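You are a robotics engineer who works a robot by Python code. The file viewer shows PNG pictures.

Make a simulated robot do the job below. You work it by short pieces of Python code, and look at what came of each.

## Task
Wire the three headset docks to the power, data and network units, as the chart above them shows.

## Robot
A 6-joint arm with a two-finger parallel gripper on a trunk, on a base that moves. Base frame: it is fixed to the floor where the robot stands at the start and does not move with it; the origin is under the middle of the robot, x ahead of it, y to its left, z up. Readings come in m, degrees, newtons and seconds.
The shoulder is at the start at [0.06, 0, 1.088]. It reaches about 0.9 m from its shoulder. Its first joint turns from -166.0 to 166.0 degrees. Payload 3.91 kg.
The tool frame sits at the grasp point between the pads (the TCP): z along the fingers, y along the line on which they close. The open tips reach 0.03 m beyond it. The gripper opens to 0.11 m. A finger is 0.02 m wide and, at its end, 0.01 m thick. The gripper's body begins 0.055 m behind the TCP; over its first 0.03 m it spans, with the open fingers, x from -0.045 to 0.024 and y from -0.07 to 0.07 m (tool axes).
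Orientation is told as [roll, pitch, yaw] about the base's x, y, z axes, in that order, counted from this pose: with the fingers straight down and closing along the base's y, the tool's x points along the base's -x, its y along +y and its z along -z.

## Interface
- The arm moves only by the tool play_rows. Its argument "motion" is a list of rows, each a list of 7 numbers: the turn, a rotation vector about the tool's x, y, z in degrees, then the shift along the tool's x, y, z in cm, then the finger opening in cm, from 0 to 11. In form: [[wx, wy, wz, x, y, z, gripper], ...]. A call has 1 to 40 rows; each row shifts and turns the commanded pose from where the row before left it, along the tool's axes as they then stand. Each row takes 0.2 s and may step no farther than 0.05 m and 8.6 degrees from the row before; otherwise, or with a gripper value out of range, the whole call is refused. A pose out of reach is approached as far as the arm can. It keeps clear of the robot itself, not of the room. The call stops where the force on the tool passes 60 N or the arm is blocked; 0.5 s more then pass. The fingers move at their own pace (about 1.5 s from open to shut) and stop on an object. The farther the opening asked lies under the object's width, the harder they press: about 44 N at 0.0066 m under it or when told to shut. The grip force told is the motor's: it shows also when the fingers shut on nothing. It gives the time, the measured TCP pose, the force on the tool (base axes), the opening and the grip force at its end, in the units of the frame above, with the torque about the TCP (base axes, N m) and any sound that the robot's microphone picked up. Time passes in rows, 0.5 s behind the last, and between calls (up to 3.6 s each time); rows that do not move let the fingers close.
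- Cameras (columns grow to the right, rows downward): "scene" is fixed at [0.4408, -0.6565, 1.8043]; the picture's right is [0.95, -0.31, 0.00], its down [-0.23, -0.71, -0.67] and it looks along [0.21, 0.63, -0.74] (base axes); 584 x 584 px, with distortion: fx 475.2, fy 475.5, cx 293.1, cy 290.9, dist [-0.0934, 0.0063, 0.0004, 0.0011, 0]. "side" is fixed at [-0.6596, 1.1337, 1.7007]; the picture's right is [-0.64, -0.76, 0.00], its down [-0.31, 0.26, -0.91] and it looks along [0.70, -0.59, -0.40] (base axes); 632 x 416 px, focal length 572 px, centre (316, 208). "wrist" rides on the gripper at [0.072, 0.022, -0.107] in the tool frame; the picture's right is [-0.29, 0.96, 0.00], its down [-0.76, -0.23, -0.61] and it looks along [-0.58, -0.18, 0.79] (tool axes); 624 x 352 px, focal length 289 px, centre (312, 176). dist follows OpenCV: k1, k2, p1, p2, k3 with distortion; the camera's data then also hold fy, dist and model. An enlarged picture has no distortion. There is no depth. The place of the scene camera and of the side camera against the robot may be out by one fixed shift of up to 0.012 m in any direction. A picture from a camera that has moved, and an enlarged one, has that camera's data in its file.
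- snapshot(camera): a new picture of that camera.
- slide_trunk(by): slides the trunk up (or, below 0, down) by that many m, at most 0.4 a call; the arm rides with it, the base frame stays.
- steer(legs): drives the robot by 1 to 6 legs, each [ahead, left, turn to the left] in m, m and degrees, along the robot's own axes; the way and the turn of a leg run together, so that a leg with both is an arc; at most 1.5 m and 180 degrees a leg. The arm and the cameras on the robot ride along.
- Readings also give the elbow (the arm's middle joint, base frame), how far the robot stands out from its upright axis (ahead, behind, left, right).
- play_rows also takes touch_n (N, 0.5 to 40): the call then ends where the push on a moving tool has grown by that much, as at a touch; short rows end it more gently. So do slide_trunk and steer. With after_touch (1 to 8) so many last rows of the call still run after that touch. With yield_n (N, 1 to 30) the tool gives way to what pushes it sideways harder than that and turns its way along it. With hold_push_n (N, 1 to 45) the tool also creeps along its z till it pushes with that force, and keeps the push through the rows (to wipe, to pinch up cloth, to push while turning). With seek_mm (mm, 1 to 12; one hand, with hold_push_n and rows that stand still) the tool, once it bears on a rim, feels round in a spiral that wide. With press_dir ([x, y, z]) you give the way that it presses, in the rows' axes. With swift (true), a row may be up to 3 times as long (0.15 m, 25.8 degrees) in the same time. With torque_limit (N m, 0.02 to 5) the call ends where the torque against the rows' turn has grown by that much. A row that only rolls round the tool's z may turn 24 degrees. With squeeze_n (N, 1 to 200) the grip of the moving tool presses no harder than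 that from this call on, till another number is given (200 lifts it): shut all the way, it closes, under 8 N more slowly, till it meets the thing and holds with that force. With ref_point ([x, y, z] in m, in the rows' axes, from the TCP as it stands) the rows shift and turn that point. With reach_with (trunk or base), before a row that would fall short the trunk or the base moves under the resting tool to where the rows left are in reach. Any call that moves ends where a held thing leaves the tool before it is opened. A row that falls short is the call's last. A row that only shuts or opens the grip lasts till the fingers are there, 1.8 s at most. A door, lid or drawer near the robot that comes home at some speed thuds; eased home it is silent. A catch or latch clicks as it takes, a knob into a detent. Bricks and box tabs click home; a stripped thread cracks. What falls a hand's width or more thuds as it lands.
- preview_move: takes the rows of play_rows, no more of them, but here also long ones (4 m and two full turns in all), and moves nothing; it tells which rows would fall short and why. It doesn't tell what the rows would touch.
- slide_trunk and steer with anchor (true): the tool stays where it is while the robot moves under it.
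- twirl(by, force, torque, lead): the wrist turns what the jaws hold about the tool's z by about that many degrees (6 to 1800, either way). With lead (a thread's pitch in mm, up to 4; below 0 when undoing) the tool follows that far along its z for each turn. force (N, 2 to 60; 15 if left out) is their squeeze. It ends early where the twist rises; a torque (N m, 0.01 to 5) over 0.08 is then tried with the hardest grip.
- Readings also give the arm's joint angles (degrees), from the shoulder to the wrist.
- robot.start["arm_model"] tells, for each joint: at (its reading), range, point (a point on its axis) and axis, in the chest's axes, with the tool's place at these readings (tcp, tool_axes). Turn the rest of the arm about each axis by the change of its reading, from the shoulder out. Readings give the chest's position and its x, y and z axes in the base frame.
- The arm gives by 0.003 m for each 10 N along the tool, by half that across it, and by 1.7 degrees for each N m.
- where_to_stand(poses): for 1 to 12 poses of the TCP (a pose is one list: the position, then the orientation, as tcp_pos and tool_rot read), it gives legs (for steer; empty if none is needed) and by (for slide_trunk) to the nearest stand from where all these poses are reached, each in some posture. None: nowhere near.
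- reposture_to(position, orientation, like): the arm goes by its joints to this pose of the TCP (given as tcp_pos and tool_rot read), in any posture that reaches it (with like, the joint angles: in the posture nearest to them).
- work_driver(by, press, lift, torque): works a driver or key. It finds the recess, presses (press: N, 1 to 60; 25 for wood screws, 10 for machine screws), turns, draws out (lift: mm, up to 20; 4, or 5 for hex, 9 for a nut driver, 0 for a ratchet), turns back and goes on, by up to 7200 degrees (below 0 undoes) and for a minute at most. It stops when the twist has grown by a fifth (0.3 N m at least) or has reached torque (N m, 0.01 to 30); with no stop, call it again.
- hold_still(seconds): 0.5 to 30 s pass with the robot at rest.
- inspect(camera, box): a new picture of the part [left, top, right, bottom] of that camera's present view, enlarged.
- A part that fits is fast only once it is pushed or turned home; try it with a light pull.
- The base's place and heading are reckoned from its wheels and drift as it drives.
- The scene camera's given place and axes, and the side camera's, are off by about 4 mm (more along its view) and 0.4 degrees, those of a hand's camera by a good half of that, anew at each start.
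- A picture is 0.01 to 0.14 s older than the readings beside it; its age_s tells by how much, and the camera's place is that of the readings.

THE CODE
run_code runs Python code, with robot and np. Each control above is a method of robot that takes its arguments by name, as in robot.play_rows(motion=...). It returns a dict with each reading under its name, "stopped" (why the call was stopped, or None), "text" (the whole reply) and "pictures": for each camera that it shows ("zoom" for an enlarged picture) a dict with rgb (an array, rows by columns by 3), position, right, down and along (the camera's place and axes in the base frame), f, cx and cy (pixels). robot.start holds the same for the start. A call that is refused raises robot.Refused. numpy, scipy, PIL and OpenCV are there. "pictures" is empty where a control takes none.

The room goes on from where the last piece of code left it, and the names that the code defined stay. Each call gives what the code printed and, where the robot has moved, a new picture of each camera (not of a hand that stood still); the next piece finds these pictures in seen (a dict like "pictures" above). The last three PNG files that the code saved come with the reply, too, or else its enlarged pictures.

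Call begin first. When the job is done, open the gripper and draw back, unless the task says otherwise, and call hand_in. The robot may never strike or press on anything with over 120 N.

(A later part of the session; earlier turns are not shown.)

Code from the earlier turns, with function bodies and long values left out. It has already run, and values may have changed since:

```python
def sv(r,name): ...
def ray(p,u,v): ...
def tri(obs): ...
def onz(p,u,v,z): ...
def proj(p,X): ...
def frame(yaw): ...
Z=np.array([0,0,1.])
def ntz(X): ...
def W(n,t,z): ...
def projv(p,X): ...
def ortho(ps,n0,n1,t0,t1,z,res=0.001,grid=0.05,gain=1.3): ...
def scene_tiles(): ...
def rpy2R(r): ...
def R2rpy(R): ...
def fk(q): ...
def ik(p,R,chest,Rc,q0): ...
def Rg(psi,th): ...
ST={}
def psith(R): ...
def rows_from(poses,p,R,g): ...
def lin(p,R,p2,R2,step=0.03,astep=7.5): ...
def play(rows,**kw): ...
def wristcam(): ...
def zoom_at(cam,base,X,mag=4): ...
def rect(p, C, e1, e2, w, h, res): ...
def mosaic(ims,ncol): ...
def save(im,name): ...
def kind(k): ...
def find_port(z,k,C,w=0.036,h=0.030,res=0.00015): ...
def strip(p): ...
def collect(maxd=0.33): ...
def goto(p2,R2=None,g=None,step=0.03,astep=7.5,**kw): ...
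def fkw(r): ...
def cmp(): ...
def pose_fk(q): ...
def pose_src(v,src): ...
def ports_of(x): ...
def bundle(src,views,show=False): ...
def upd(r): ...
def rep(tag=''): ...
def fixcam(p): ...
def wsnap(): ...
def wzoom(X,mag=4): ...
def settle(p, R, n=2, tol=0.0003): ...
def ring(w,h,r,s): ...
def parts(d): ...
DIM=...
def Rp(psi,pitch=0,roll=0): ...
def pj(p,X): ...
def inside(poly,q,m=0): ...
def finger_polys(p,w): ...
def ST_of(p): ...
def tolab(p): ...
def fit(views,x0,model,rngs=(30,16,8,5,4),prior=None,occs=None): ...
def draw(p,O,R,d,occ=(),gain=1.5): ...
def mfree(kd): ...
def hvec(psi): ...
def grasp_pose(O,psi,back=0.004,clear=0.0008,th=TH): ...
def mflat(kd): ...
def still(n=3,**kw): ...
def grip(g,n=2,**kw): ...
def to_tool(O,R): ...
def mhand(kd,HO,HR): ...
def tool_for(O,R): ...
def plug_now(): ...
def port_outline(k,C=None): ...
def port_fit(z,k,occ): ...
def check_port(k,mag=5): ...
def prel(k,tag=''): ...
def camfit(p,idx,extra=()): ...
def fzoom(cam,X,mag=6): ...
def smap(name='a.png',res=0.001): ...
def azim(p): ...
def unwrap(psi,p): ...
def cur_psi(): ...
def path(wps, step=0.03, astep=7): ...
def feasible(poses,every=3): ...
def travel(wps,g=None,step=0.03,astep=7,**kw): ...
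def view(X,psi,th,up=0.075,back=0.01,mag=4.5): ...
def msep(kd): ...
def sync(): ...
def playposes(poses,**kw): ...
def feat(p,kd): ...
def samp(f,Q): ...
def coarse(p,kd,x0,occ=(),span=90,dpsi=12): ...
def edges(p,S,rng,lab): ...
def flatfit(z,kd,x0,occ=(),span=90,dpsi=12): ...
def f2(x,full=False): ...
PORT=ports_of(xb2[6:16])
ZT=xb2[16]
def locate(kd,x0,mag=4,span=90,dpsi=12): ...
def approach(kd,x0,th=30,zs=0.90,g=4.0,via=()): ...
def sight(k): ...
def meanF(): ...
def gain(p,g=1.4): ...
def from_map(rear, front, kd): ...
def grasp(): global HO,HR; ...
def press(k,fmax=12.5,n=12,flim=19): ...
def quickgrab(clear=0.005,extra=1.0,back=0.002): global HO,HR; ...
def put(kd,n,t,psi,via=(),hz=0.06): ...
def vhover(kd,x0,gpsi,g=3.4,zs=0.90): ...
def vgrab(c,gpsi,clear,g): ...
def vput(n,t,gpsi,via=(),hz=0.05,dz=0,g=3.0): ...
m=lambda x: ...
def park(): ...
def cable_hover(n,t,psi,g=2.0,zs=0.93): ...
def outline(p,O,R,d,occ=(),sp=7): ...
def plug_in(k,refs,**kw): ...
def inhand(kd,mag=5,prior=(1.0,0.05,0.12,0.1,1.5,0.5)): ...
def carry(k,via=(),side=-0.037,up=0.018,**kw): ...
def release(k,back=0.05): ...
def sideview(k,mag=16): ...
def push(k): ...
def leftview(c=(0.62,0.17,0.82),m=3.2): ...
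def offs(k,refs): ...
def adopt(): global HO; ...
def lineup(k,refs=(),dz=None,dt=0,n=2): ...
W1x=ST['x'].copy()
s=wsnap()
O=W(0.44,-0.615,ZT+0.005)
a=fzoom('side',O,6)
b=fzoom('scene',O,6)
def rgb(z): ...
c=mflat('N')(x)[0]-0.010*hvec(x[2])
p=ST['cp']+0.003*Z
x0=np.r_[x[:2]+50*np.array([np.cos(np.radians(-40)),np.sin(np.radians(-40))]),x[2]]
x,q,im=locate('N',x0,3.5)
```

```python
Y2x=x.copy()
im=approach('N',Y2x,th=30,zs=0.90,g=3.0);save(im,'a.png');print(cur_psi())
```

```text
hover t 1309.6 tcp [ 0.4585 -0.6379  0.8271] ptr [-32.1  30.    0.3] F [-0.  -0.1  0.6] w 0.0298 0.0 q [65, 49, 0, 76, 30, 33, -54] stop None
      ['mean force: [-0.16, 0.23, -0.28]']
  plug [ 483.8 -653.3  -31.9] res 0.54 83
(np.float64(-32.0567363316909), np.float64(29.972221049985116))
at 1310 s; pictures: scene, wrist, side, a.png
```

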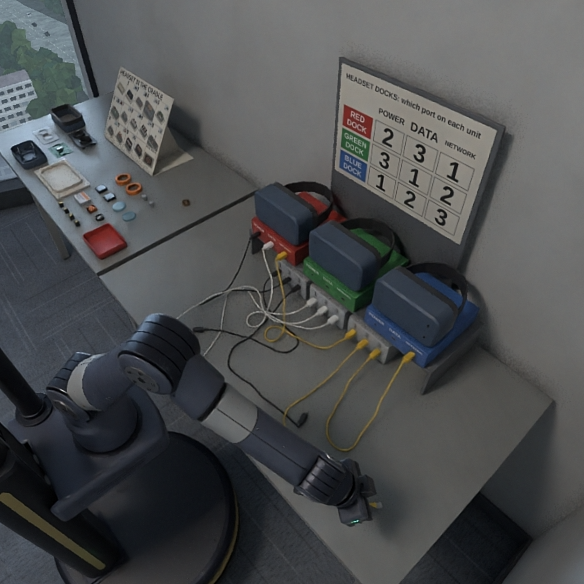

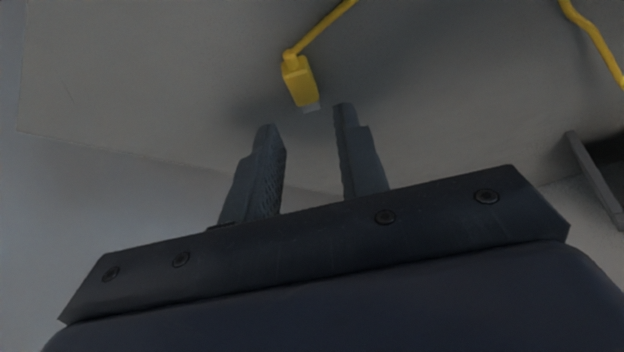

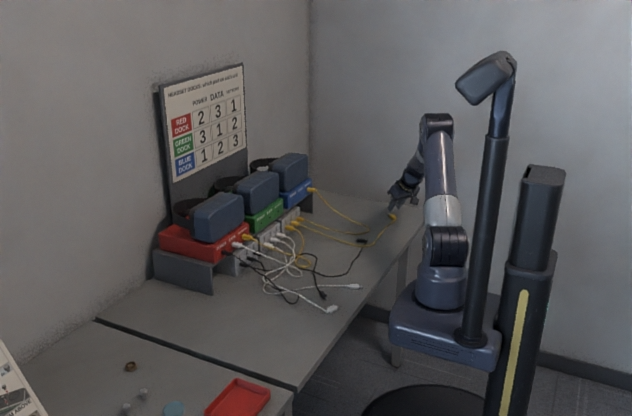

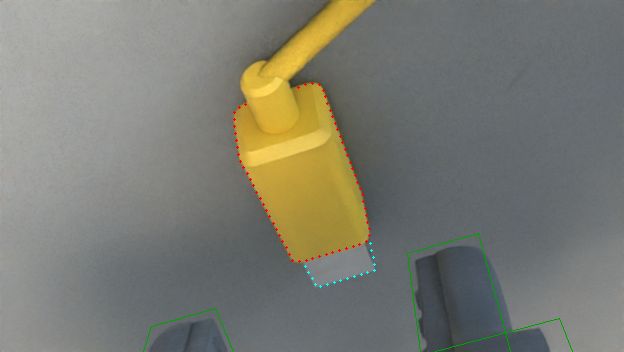

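```python
ims=grasp();save(mosaic(ims,2),'a.png')
print({k:np.round(ntz(v),4) if len(np.shape(v))==1 and len(v)==3 else v for k,v in PORT.items()})
```

```text
plug [ 483.2 -652.5  -32.1] res 0.46 95
down t 1313.8 tcp [ 0.4589 -0.6377  0.7931] ptr [-32.1  29.8  -0.1] F [-0.7 -0.  -0.5] w 0.0298 0.1 q [64, 52, 0, 76, 32, 29, -57] stop None
      ['mean force: [-0.11, 0.09, -0.28]']
  plug [ 483.9 -652.9  -32.1] res 0.46 94
closed t 1315.3 tcp [ 0.46   -0.6375  0.7936] ptr [-32.   29.8  -0. ] F [-0.3 -0.3  0.5] w 0.0137 44.4 q [64, 52, 0, 76, 32, 30, -57] stop None
      ['mean force: [0.01, 0.33, 0.14]']
  in hand [-12.7   0.1  36.8]
  in-hand shift (along,left,up,yaw,pitch,roll) [-1.2  0.  -0.  -0.   0.7  0. ] res 0.16 45
{'P1': array([ 0.7648, -0.0178,  0.7995]), 'P2': array([ 0.7648, -0.0596,  0.7995]), 'P3': array([ 0.7648, -0.1014,  0.7995]), 'D1': array([ 0.7648, -0.1675,  0.7995]), 'D2': array([ 0.7648, -0.2093,  0.7995]), 'D3': array([ 0.7648, -0.251 ,  0.7995]), 'N1': array([ 0.7648, -0.3171,  0.7995]), 'N2': array([ 0.7648, -0.3589,  0.7995]), 'N3': array([ 0.7648, -0.4007,  0.7995]), 'RP': array([0.7648, 0.0731, 0.8852]), 'RD': array([0.7648, 0.0152, 0.8852]), 'RN': array([ 0.7648, -0.0427,  0.8852]), 'GP': array([ 0.7648, -0.1516,  0.8852]), 'GD': array([ 0.7648, -0.2095,  0.8852]), 'GN': array([ 0.7648, -0.2675,  0.8852]), 'BP': array([ 0.7648, -0.3763,  0.8852]), 'BD': array([ 0.7648, -0.4343,  0.8852]), 'BN': array([ 0.7648, -0.4922,  0.8852])}
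at 1317 s; pictures: scene, wrist, side, a.png
```

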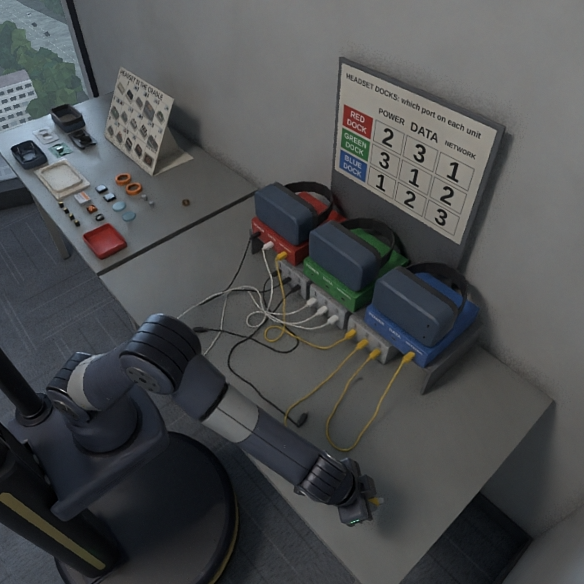

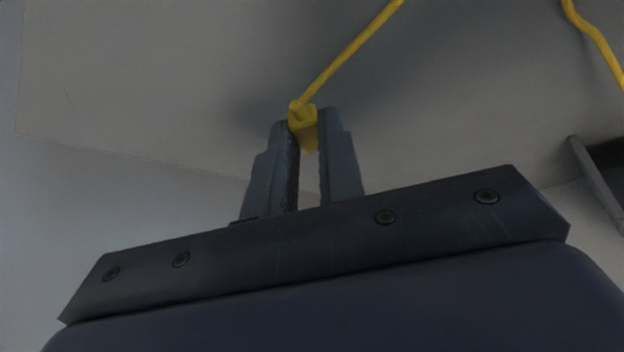

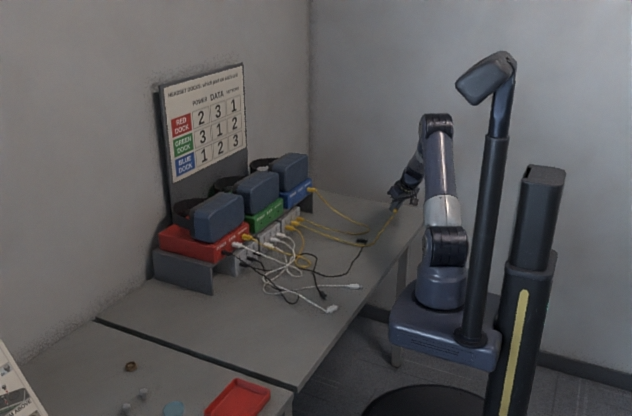

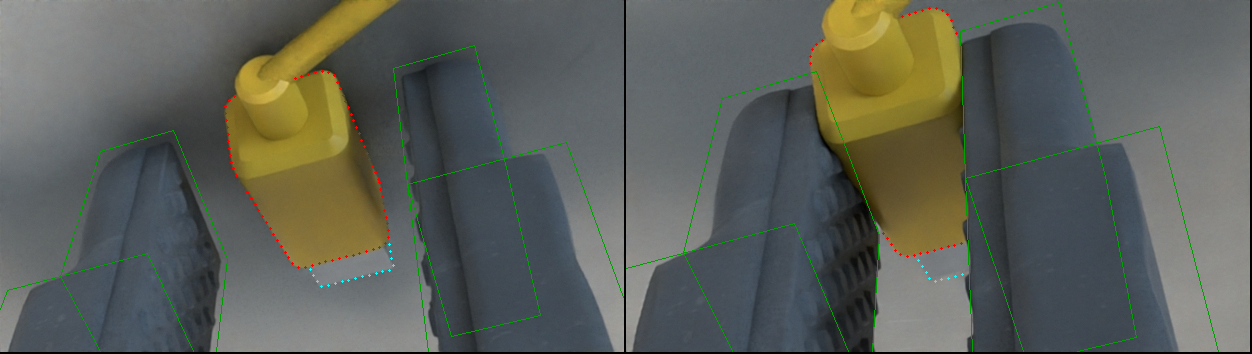

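```python
travel([(W(0.47,-0.60,0.92),-25,20),(W(0.53,-0.45,1.03),-10,20),(W(0.62,-0.30,1.06),0,20)],step=0.012,astep=4,touch_n=4);rep('high')
assert not ST['short']
k='GN';ok=plug_in(k,[k,'GD']);print(ok)
```

```text
high t 1337.8 tcp [ 0.6209 -0.301   1.0598] ptr [-0.3 19.9  0.3] F [ 0.6  0.5 -0.1] w 0.0137 44.0 q [24, 22, 0, 72, 9, 68, -26] stop None
at port t 1345.9 tcp [ 0.6853 -0.3058  0.9294] ptr [-0.1 29.8  0.1] F [-0.6  1.1  0.1] w 0.0137 44.1 q [23, 35, 0, 80, 18, 39, -34] stop None
      ['mean force: [-0.16, -0.05, 0.16]']
  port GN seen-model mm [-0.    0.22 -0.15] area 114.1
lined plug-port mm [-16.6   0.6  -0.6] F [ 0.4 -0.2 -0.6] M [0.02 0.02 0.01] w 0.0137 ['mean force: [0.03, 0.31, -0.06]']
  in-hand shift (along,left,up,yaw,pitch,roll) [-1.  -0.   0.1  0.   1.6  0.1] res 0.41 41
  ref GD [ 0.   -0.01 -0.82]
  plug - port by sight [-16.63   0.57   0.27]
  ref GD [-0.   -0.41 -0.16]
  plug - port by sight [-16.29  -0.01  -0.69]
port GN seen minus model (left,up) mm None 0 plug-port [-16.3  -0.4  -0.8]
  RESYNC stopped in row 12: the force on the tool changed by as much  [-0.0012 -0.0006 -0.0002] 0.5
in plug-port mm [-4.8 -0.6  0.1] F [-0.2  2.   1.4] M [ 0.07 -0.04  0.06] w 0.0137 ['stopped in row 12: the force on the tool changed by as much as was asked; the commanded po']
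   -4.2mm -5/0/-0N | -3.9mm -7/1/1N | -3.4mm -8/1/1N | -2.4mm -11/1/2N | 0.6mm -8/1/2N SNAP | 1.7mm -8/1/2N | 2.1mm -12/0/3N | 2.0mm -14/1/3N
pull plug-port mm [1.2 0.8 0.5] F [ 2.4 -0.1  1.4] M [-0.03 -0.13  0.  ] w 0.0137 ['mean force: [1.84, 0.51, 2.31]']
True
at 1373 s; pictures: scene, wrist, side, a.png, b.png
```

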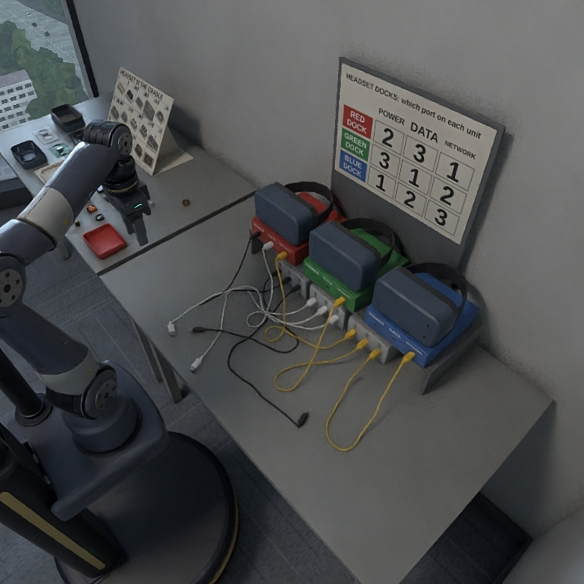

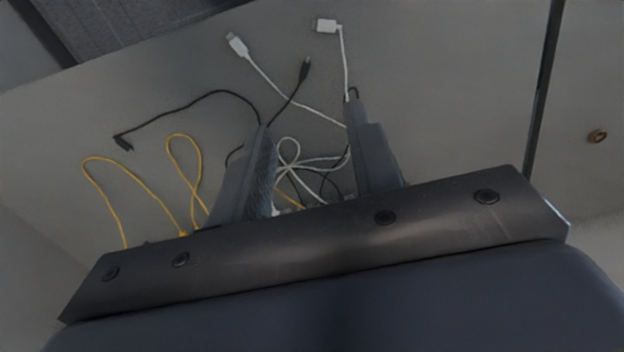

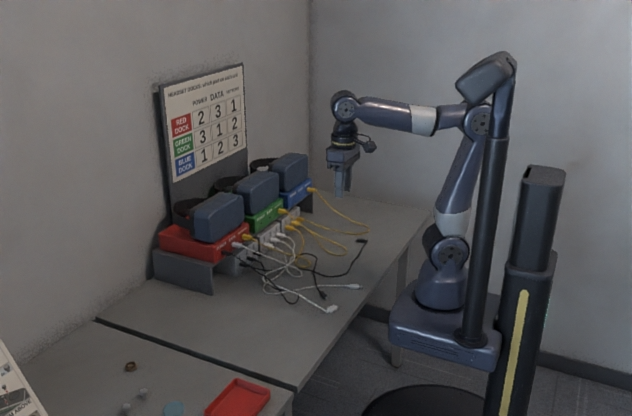

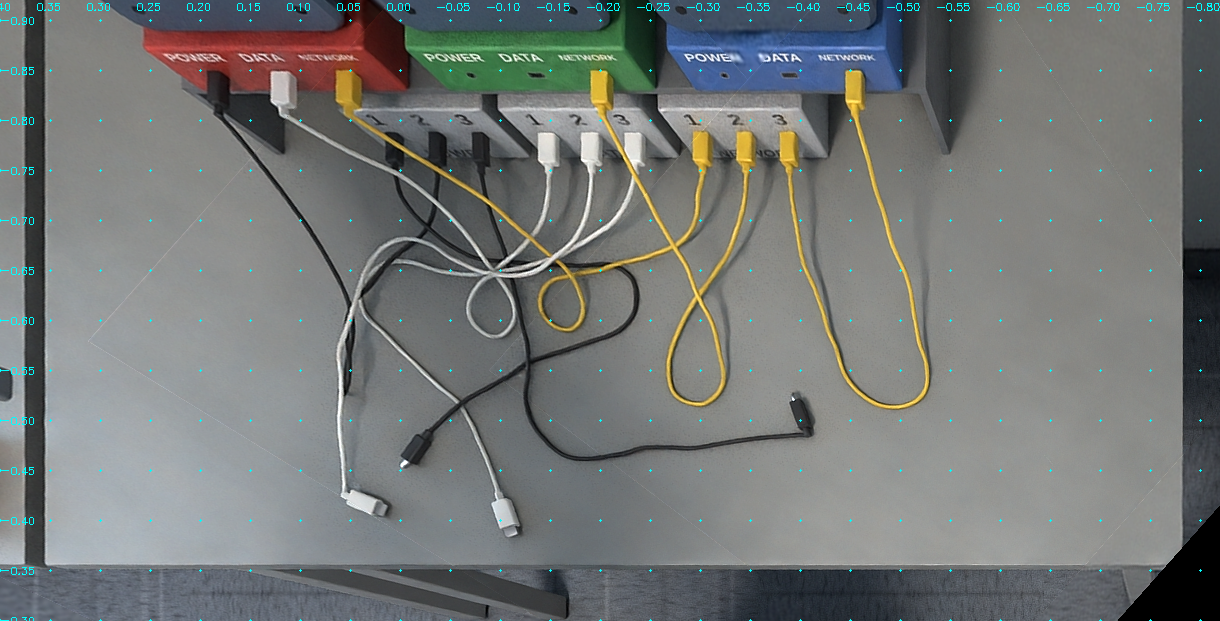

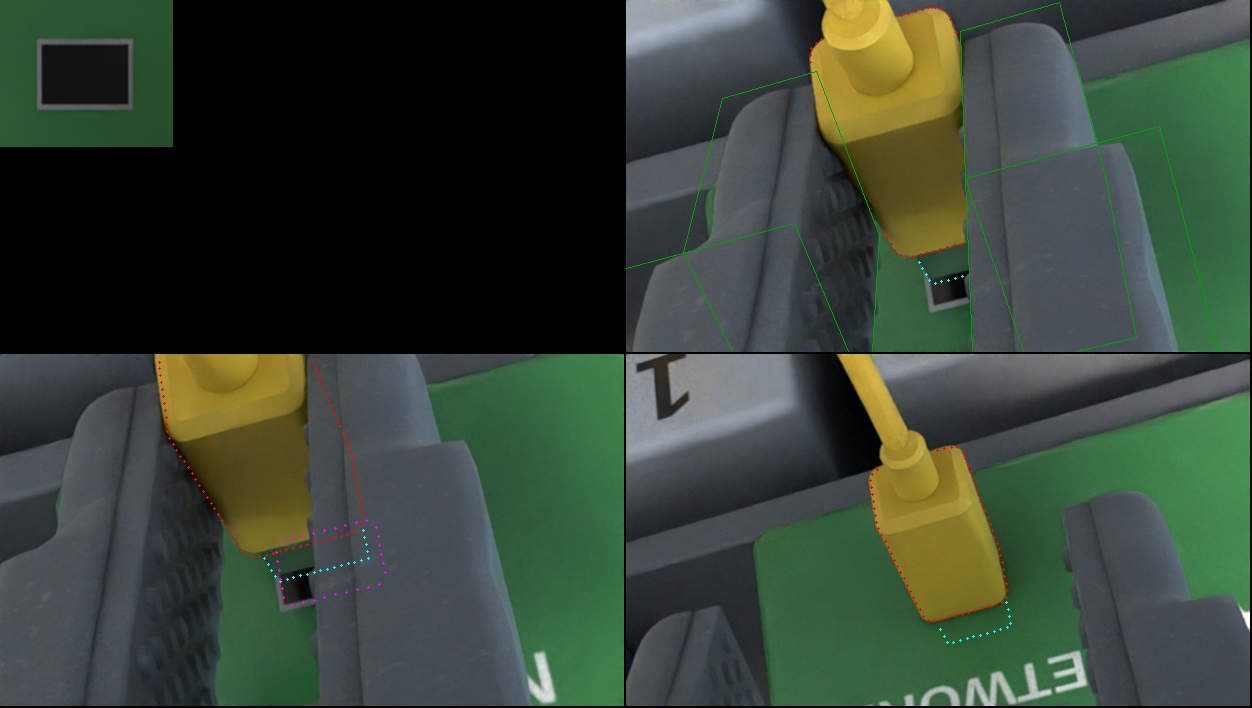

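```python
z=robot.inspect(camera='scene',box=[215,265,355,385])['pictures']['zoom'];save(z['rgb'],'a.png')
z=robot.inspect(camera='scene',box=[235,285,305,345])['pictures']['zoom'];save(z['rgb'],'b.png')
z=fzoom('side',W(0.65,-0.09,ZT+0.02),5);save(z['rgb'],'c.png')
```

```text
at 1373 s; pictures: a.png, b.png, c.png
```

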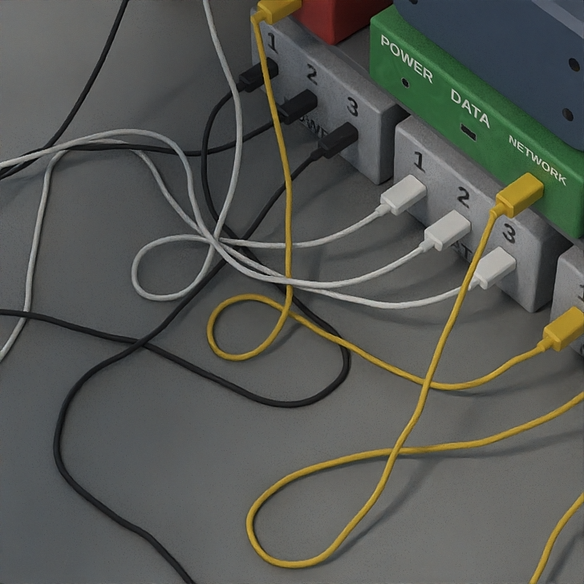

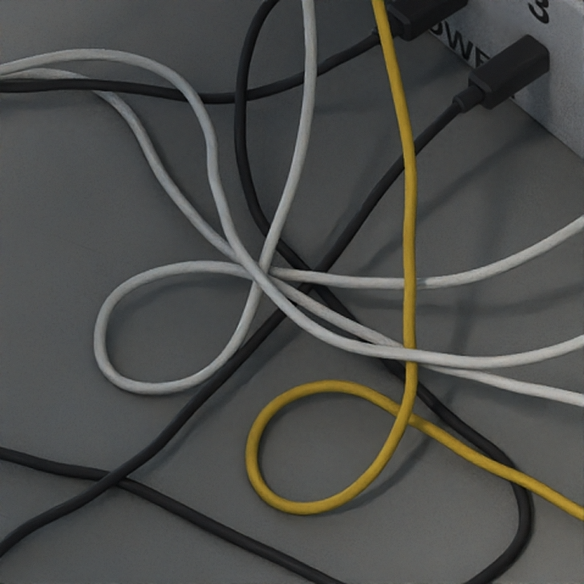

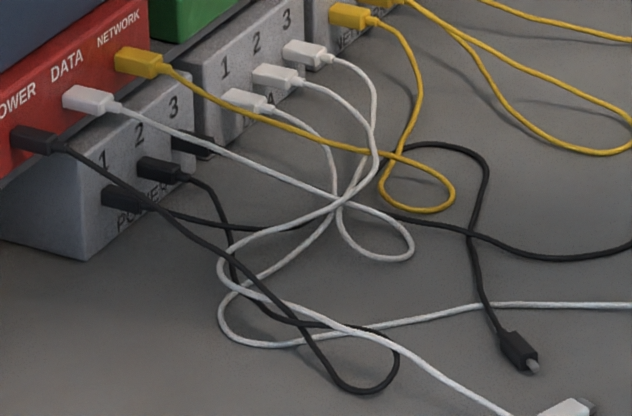

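```python
X=W(0.645,-0.10,ZT+0.015)
travel([(W(0.60,-0.05,1.0),0,5),(W(0.66,-0.10,0.93),0,10)],g=8);still();sync();rep('look')
s=wsnap();save(s['rgb'],'a.png')
z=wzoom(X,5);save(z['rgb'],'b.png')
```

```text
look t 1377.6 tcp [ 0.6588 -0.1002  0.9302] ptr [0.2 9.7 0.2] F [-0.4 -0.2 -0.9] w 0.0796 0.0 q [-2, 33, 0, 77, 0, 60, 2] stop None
      ['mean force: [-0.36, 0.34, 0.07]']
at 1378 s; pictures: scene, wrist, side, a.png, b.png
```

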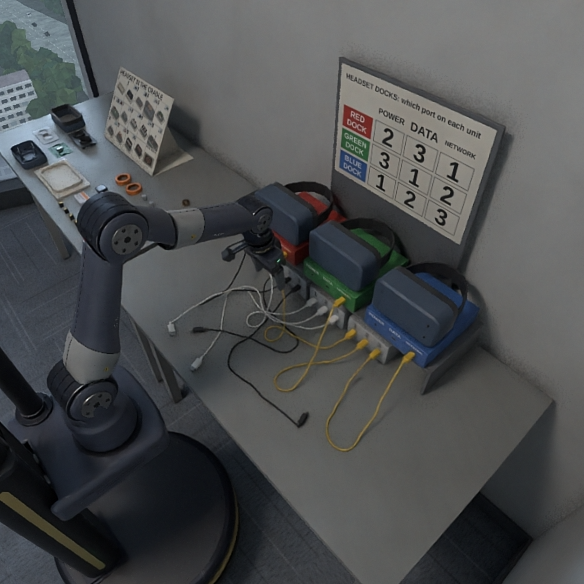

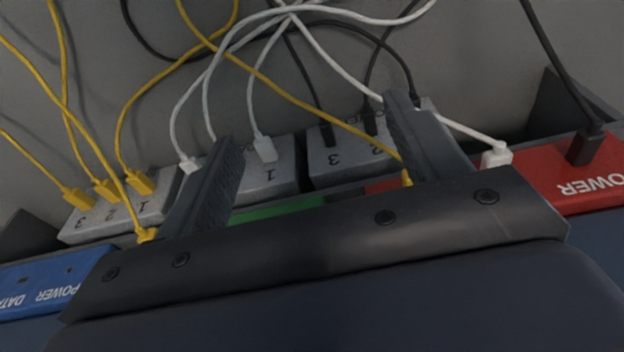

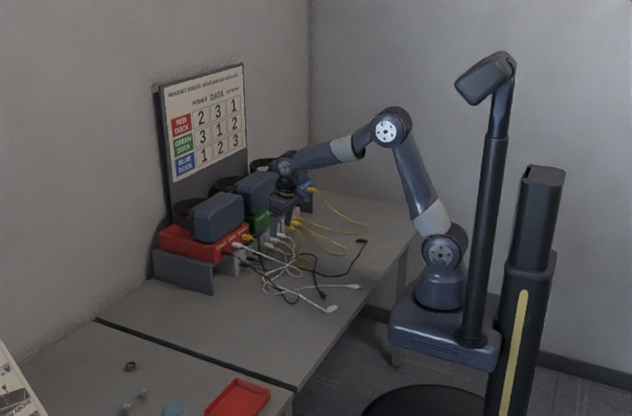

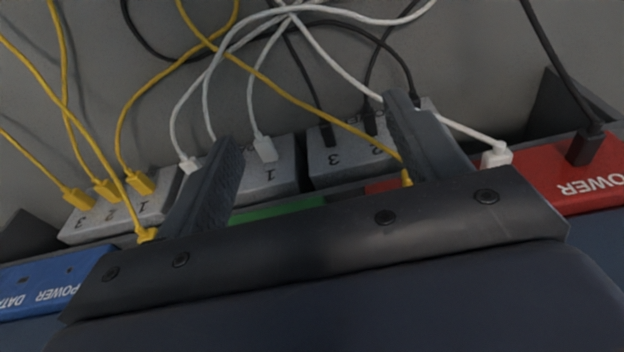

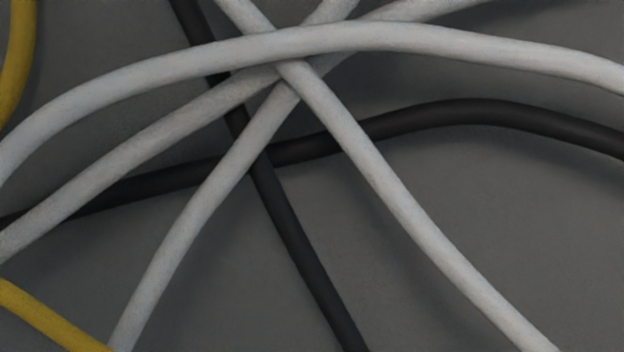

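```python
ims=[]
for pos,ps,th in [(W(0.585,-0.10,0.90),0,15),(W(0.62,-0.16,0.91),75,15),(W(0.62,-0.05,0.91),-75,15)]:
    travel([(W(0.60,-0.10,0.95),ps/2,10),(pos,ps,th)],g=8,touch_n=None) if False else travel([(W(0.60,-0.10,0.95),ps/2,10),(pos,ps,th)],g=8)
    still();sync();rep('look')
    ims.append(wsnap()['rgb']);ims.append(wzoom(X,5)['rgb'])
save(mosaic(ims,2),'a.png')
```

```text
look t 1380.2 tcp [ 0.5861 -0.1002  0.8999] ptr [-0.1 14.9  0. ] F [0.1 0.6 0.1] w 0.0796 0.0 q [-3, 24, 0, 98, -1, 43, 4] stop None
      ['mean force: [-0.41, 0.23, -0.03]']
look t 1384.2 tcp [ 0.6191 -0.1601  0.9109] ptr [75.2 15.2 -0.2] F [-0.3  0.   0.1] w 0.0796 0.0 q [12, 34, 0, 82, 17, 65, -94] stop None
      ['mean force: [0.11, 0.29, -0.04]']
look t 1390.9 tcp [ 0.6207 -0.0518  0.9087] ptr [-75.   15.3  -0. ] F [0.5 0.4 0.4] w 0.0796 0.0 q [-14, 35, 0, 80, -17, 66, 97] stop None
      ['mean force: [0.21, 0.03, 0.03]']
at 1391 s; pictures: scene, wrist, side, a.png
```

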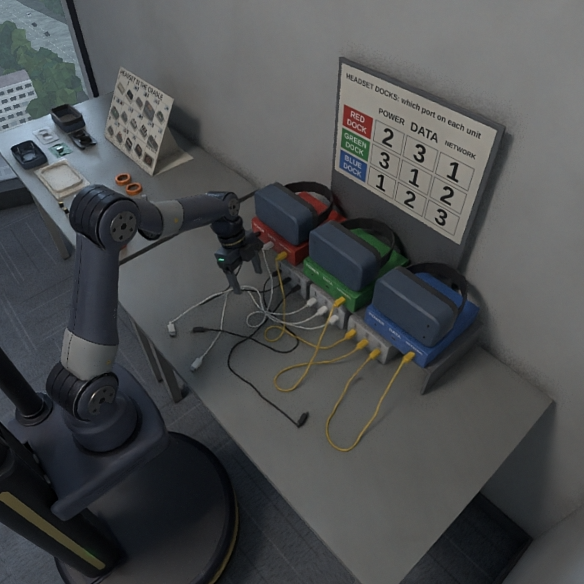

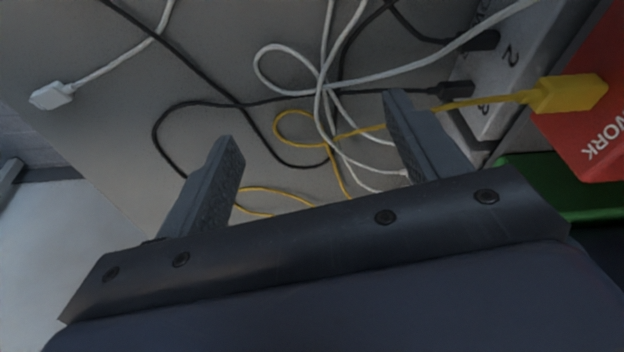

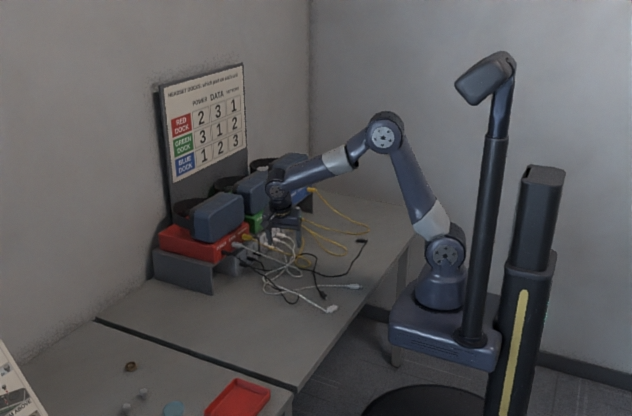

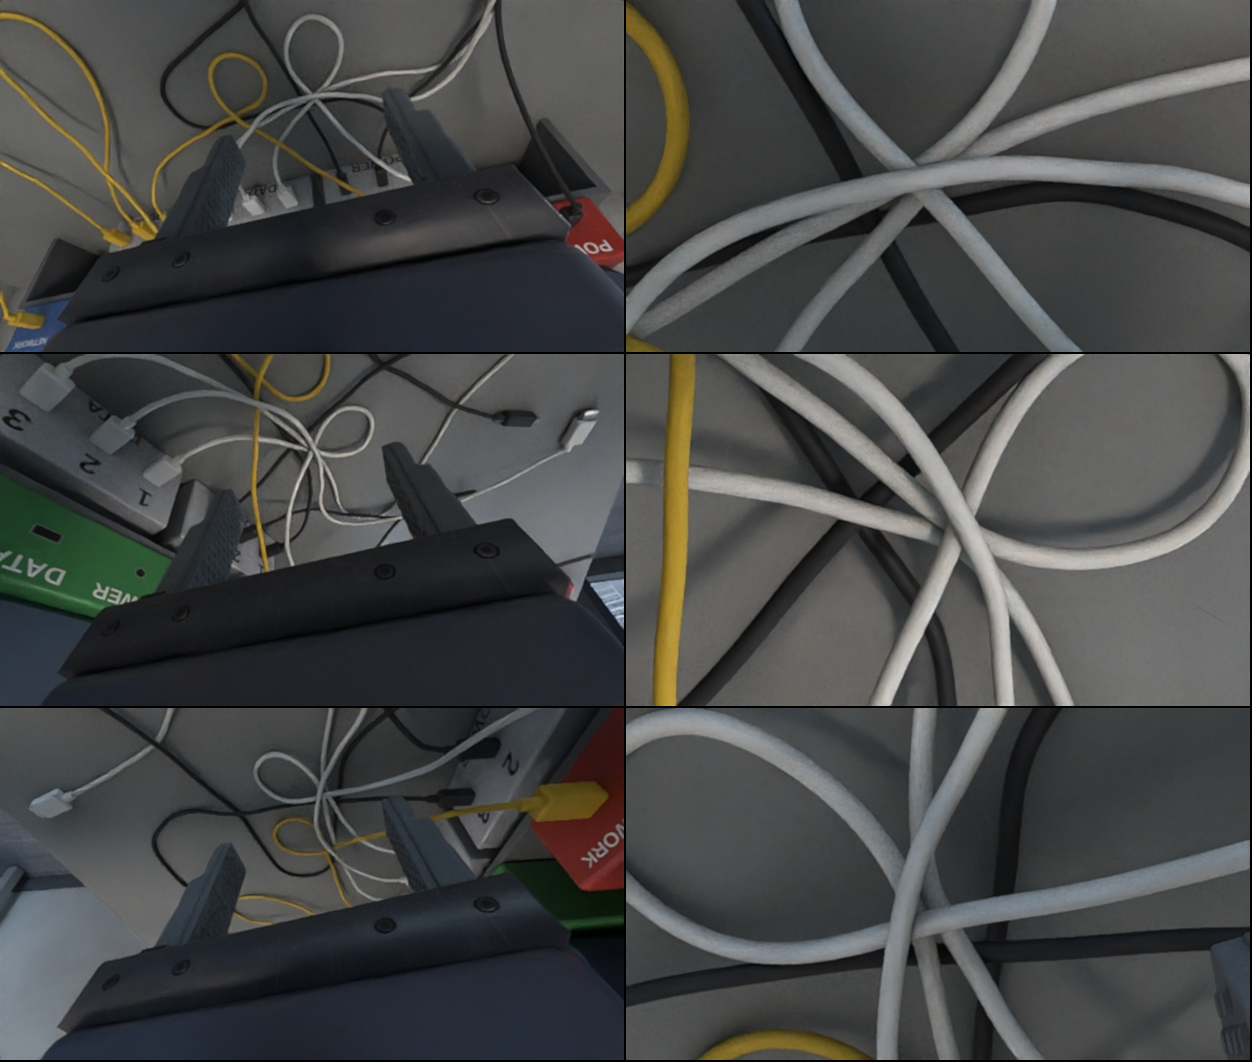

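```python
travel([(W(0.58,-0.03,0.95),-85,10)],g=3.2)
im=approach('D',W1x,th=30,zs=0.93,g=3.2);save(im,'a.png')
```

```text
hover t 1395.7 tcp [0.4227 0.0527 0.8294] ptr [-111.7   30.1    0. ] F [-0.5  1.2 -0.2] w 0.0319 0.1 q [-40, 38, 0, 98, -14, 73, 160] stop None
      ['mean force: [0.24, -0.13, -0.07]']
  plug [ 412.7   24.7 -110.9] res 0.46 68
at 1396 s; pictures: scene, wrist, side, a.png
```

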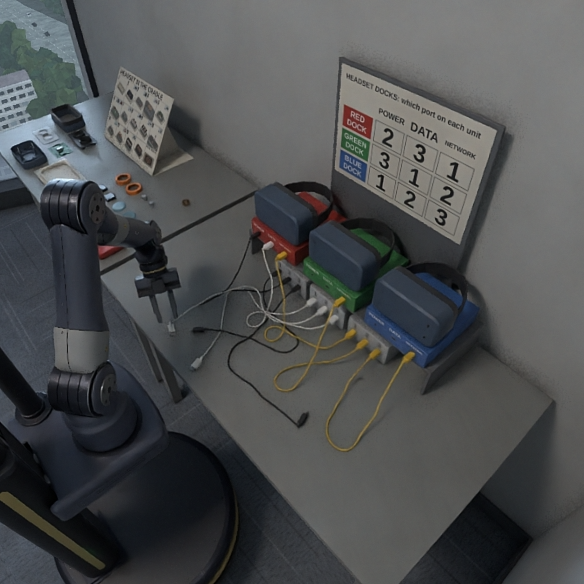

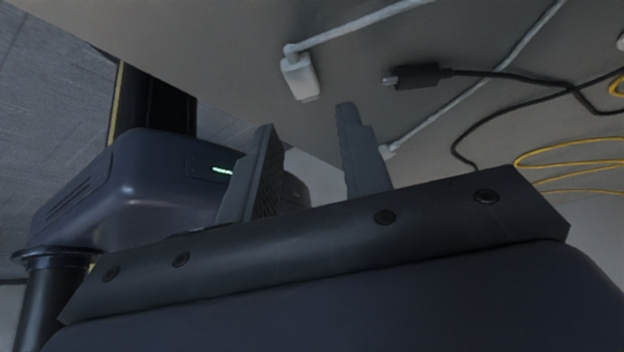

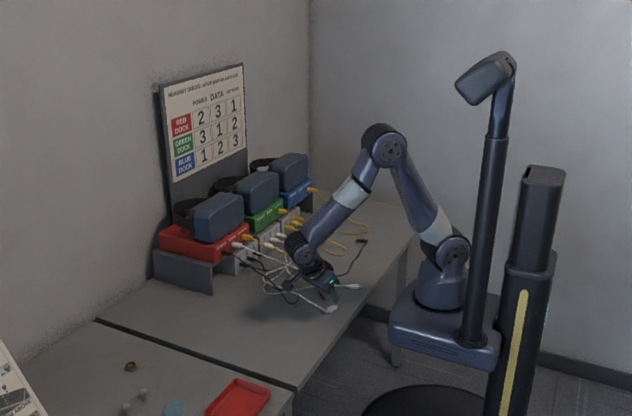

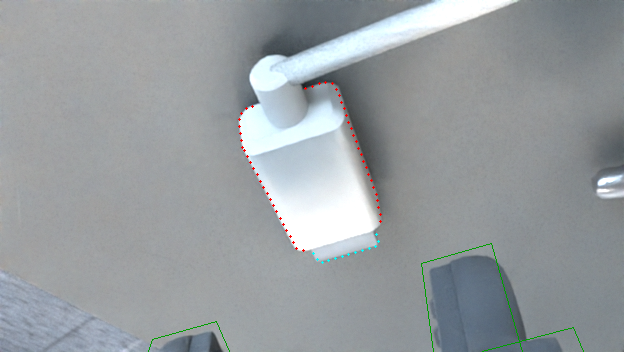

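```python
ims=grasp();save(mosaic(ims,2),'a.png')
```

```text
plug [ 412.1   24.4 -111.3] res 0.55 76
down t 1399.9 tcp [0.4218 0.0505 0.7926] ptr [-111.2   30.5   -0.1] F [-0.1  1.   0.1] w 0.0305 0.0 q [-40, 42, 0, 98, -15, 68, 161] stop None
      ['mean force: [0.02, -0.17, 0.09]']
  plug [ 412.2   25.1 -111.3] res 0.51 65
closed t 1401.4 tcp [0.4221 0.0504 0.7934] ptr [-111.3   30.4    0.2] F [-0.8  0.4  2.7] w 0.0155 44.1 q [-40, 42, 0, 98, -15, 68, 161] stop None
      ['mean force: [0.29, -0.41, 2.38]']
  in hand [-10.2   0.1  37.2]
  in-hand shift (along,left,up,yaw,pitch,roll) [-0.8 -0.   0.  -0.  -0.5 -0.4] res 0.48 41
at 1403 s; pictures: scene, wrist, side, a.png
```

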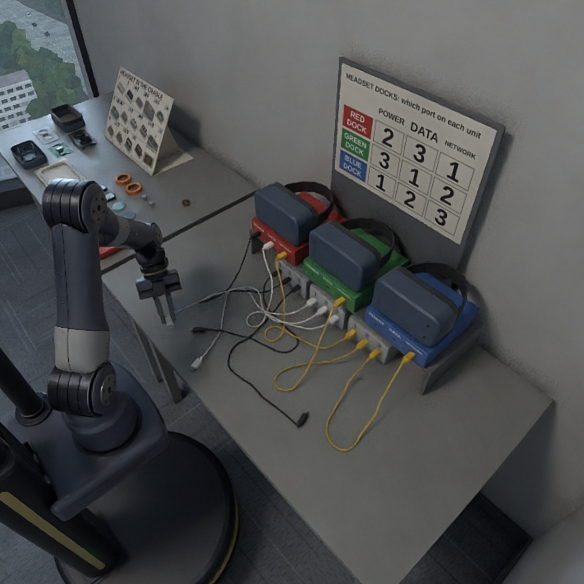

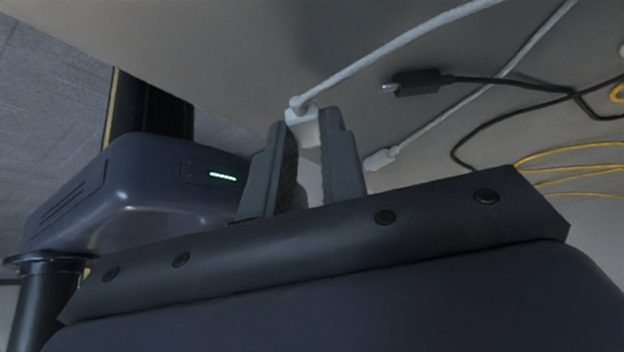

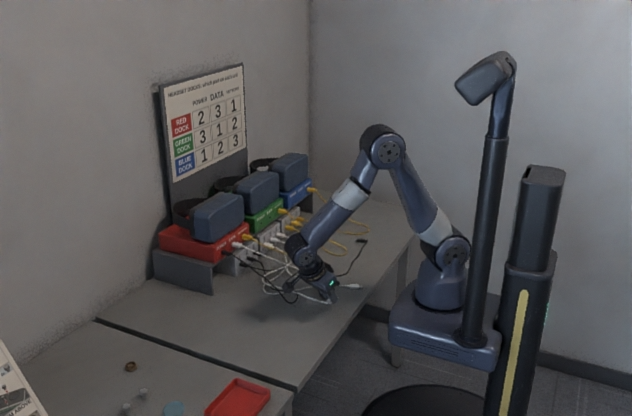

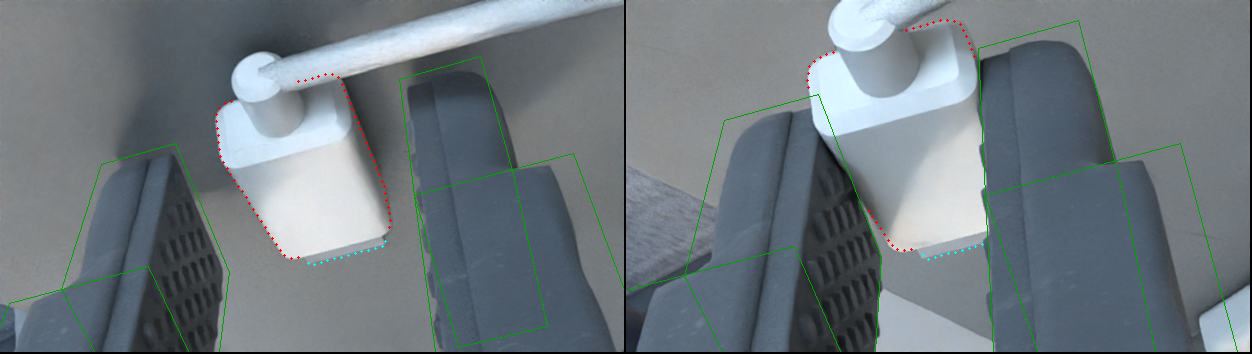

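```python
travel([(W(0.44,0.04,0.92),-105,20),(W(0.50,-0.03,1.04),-70,15),(W(0.54,-0.15,1.13),-20,15)],step=0.012,astep=4,touch_n=4);rep('high')
z=fzoom('side',W(0.66,-0.15,0.9),2.8);save(z['rgb'],'a.png')
z=robot.inspect(camera='scene',box=[215,245,375,405])['pictures']['zoom'];save(z['rgb'],'b.png')
```

```text
high t 1419.9 tcp [ 0.5406 -0.1464  1.1317] ptr [-20.2  15.3  -0.5] F [ 0.2  0.1 -0.4] w 0.0155 44.2 q [1, 6, 0, 78, -6, 82, 19] stop None
at 1420 s; pictures: scene, wrist, side, a.png, b.png
```

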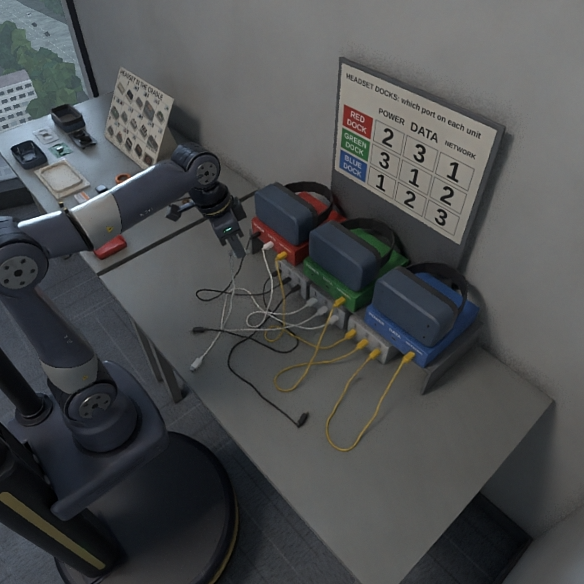

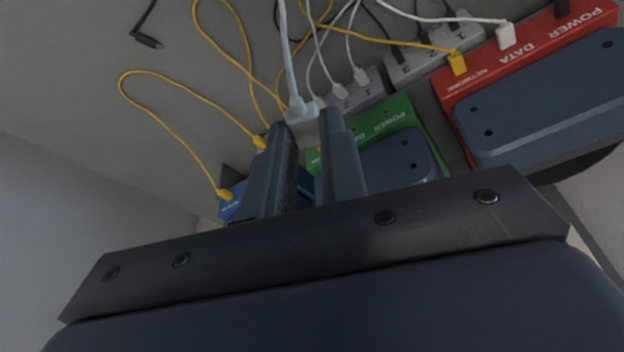

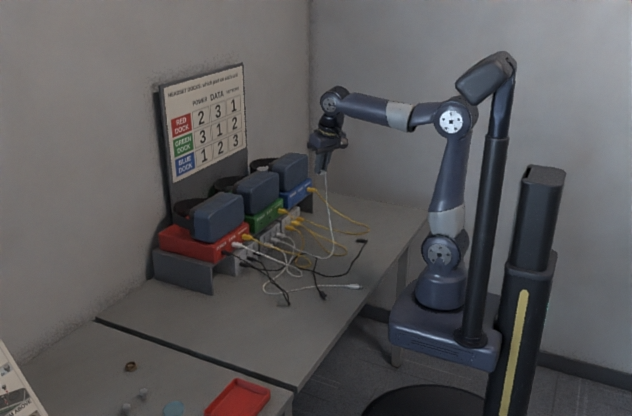

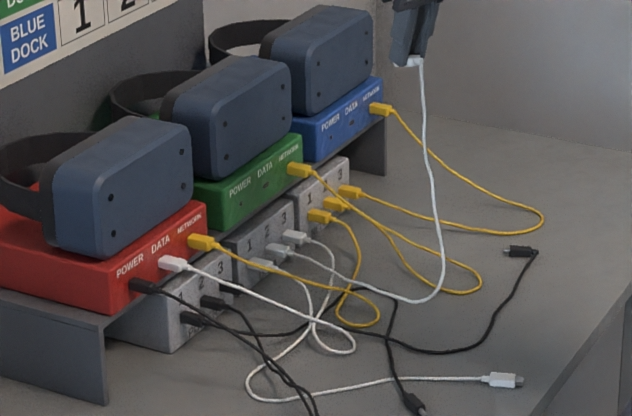

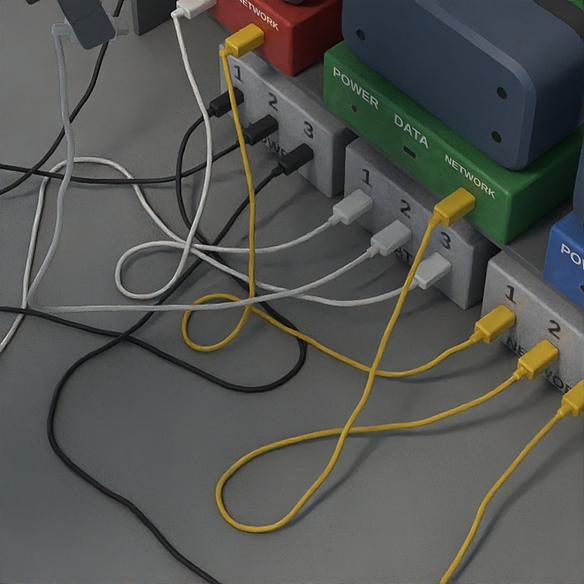

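```python
travel([(W(0.58,-0.30,1.12),-5,18),(W(0.62,-0.42,1.06),0,20)],step=0.012,astep=4,touch_n=4);rep('high')
assert not ST['short']
k='BD';ok=plug_in(k,[k,'BP'],up=0.022);print(ok)
```

```text
high t 1433.0 tcp [ 0.6217 -0.4163  1.0634] ptr [ 0.1 19.9 -0.5] F [ 0.7 -0.3  0.3] w 0.0155 44.0 q [36, 32, 0, 58, 12, 74, -38] stop None
at port t 1441.4 tcp [ 0.6887 -0.4683  0.9379] ptr [-0.1 30.2 -0.4] F [ 0.3 -0.6 -0.4] w 0.0155 44.0 q [39, 46, 0, 59, 23, 52, -49] stop None
      ['mean force: [0.34, 0.37, -0.12]']
  port BD seen-model mm [-0.    0.48  0.15] area 72.9
lined plug-port mm [-14.2   0.3   1.4] F [ 0.3 -0.1  0.2] M [-0.01  0.    0.  ] w 0.0155 ['mean force: [0.18, 0.34, -0.13]']
  in-hand shift (along,left,up,yaw,pitch,roll) [-2.2  0.   0.7 -0.9 -1.2 -0.6] res 0.37 47
  own port [ 0.   -0.09  0.29] [3. 3.]
  ref BP [ 0.   -0.21  0.12]
  plug - port by sight [-14.18   0.5    1.16]
  ref BP [0.   0.46 0.4 ]
  plug - port by sight [-13.58  -0.39   1.08]
port BD seen minus model (left,up) mm None 0 plug-port [-13.6   0.1   1.5]
  RESYNC stopped in row 9: the force on the tool changed by as much a [-0.0034  0.0002 -0.0006] 0.7
in plug-port mm [-6.6  0.5 -0.2] F [-0.9 -1.1  0.1] M [-0.03  0.03 -0.05] w 0.0155 ['stopped in row 9: the force on the tool changed by as much as was asked; the commanded pos']
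   -5.9mm -5/1/-0N | -5.1mm -6/-0/-0N | -4.9mm -7/-0/-1N | -3.3mm -10/0/-0N | -1.5mm -8/0/-1N | 0.4mm -8/0/-0N SNAP | 1.2mm -9/-0/-1N | 1.3mm -13/0/-1N
pull plug-port mm [0.1 0.9 0.6] F [ 2.3 -0.3 -1. ] M [-0.03 -0.01 -0.02] w 0.0155 ['mean force: [2.72, -0.51, -1.41]']
True
at 1468 s; pictures: scene, wrist, side, a.png, b.png
```

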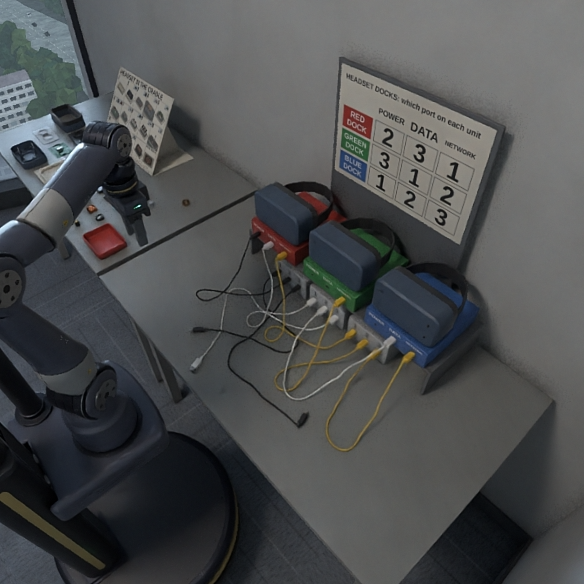

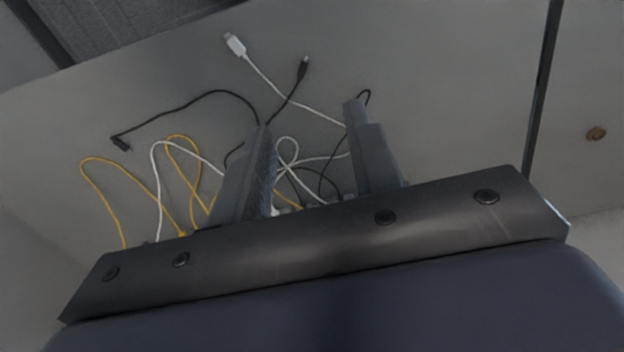

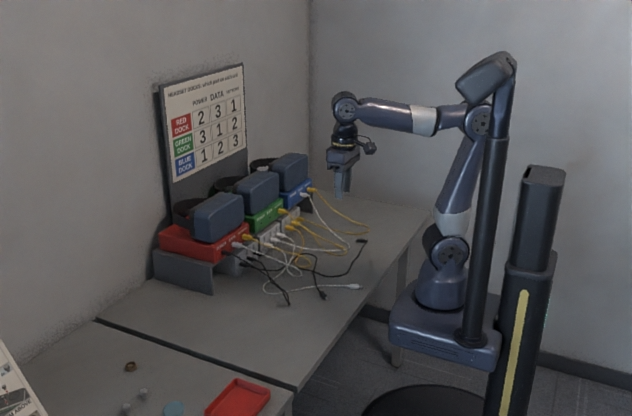

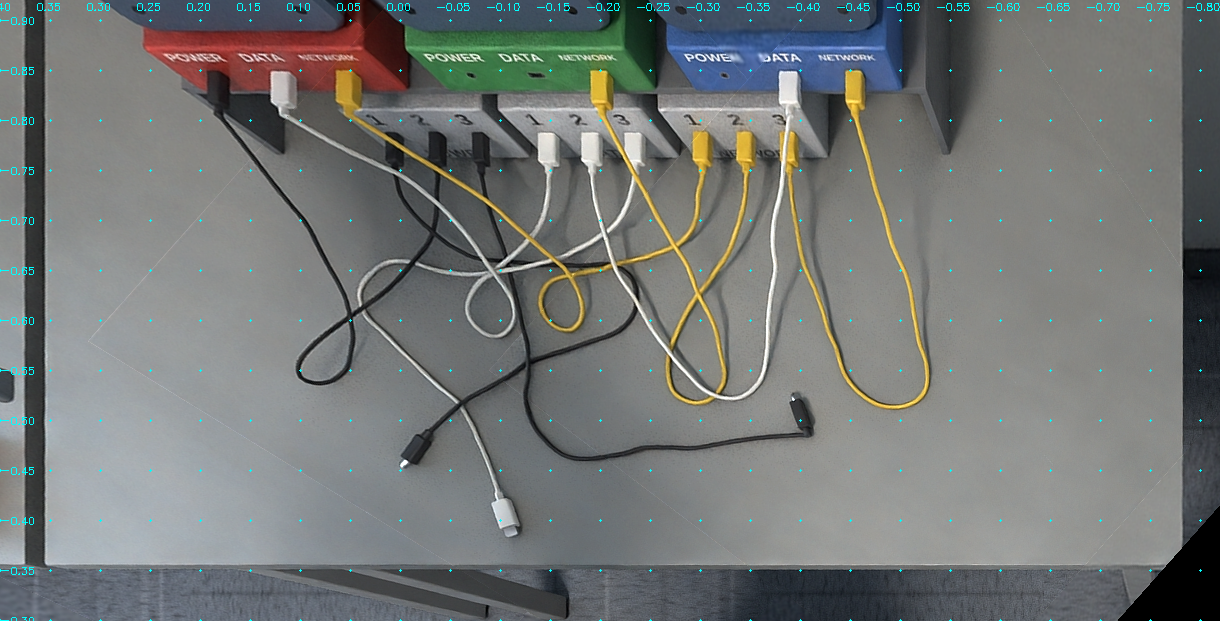

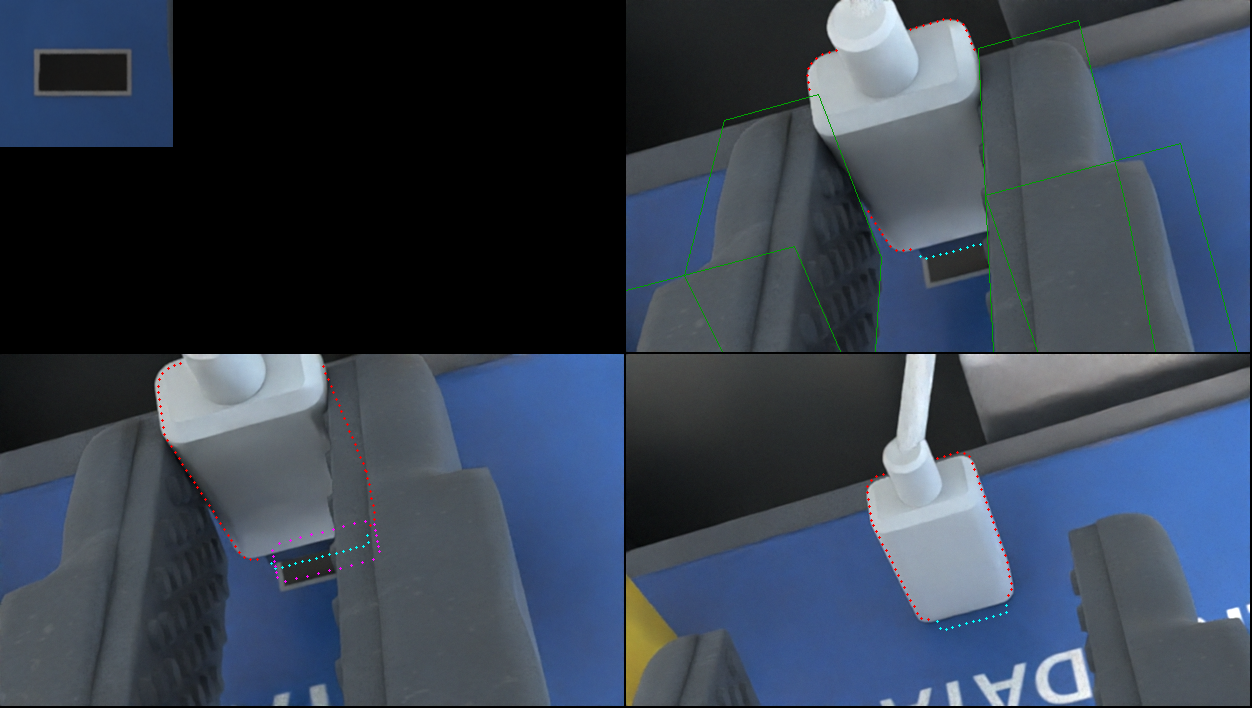

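```python
x0=from_map((803,426),(797,399),'P');print(x0)
z,c=vhover('P',x0,x0[2],g=3.0,zs=0.95)
x,q,im=locate('P',x0,3.5);save(im,'a.png');K2x=x.copy()
```

```text
[ 520.8738 -397.0281   12.5288]
hover t 1474.3 tcp [ 0.5083 -0.4015  0.8302] ptr [12.2  0.4  0.1] F [ 0.4  0.2 -0.7] w 0.0295 0.2 q [38, 39, 0, 88, 0, 53, -50] stop None
      ['mean force: [0.08, 0.26, 0.15]']
  plug [ 517.7 -396.1   19.7] res 0.45 74
at 1474 s; pictures: scene, wrist, side, a.png
```

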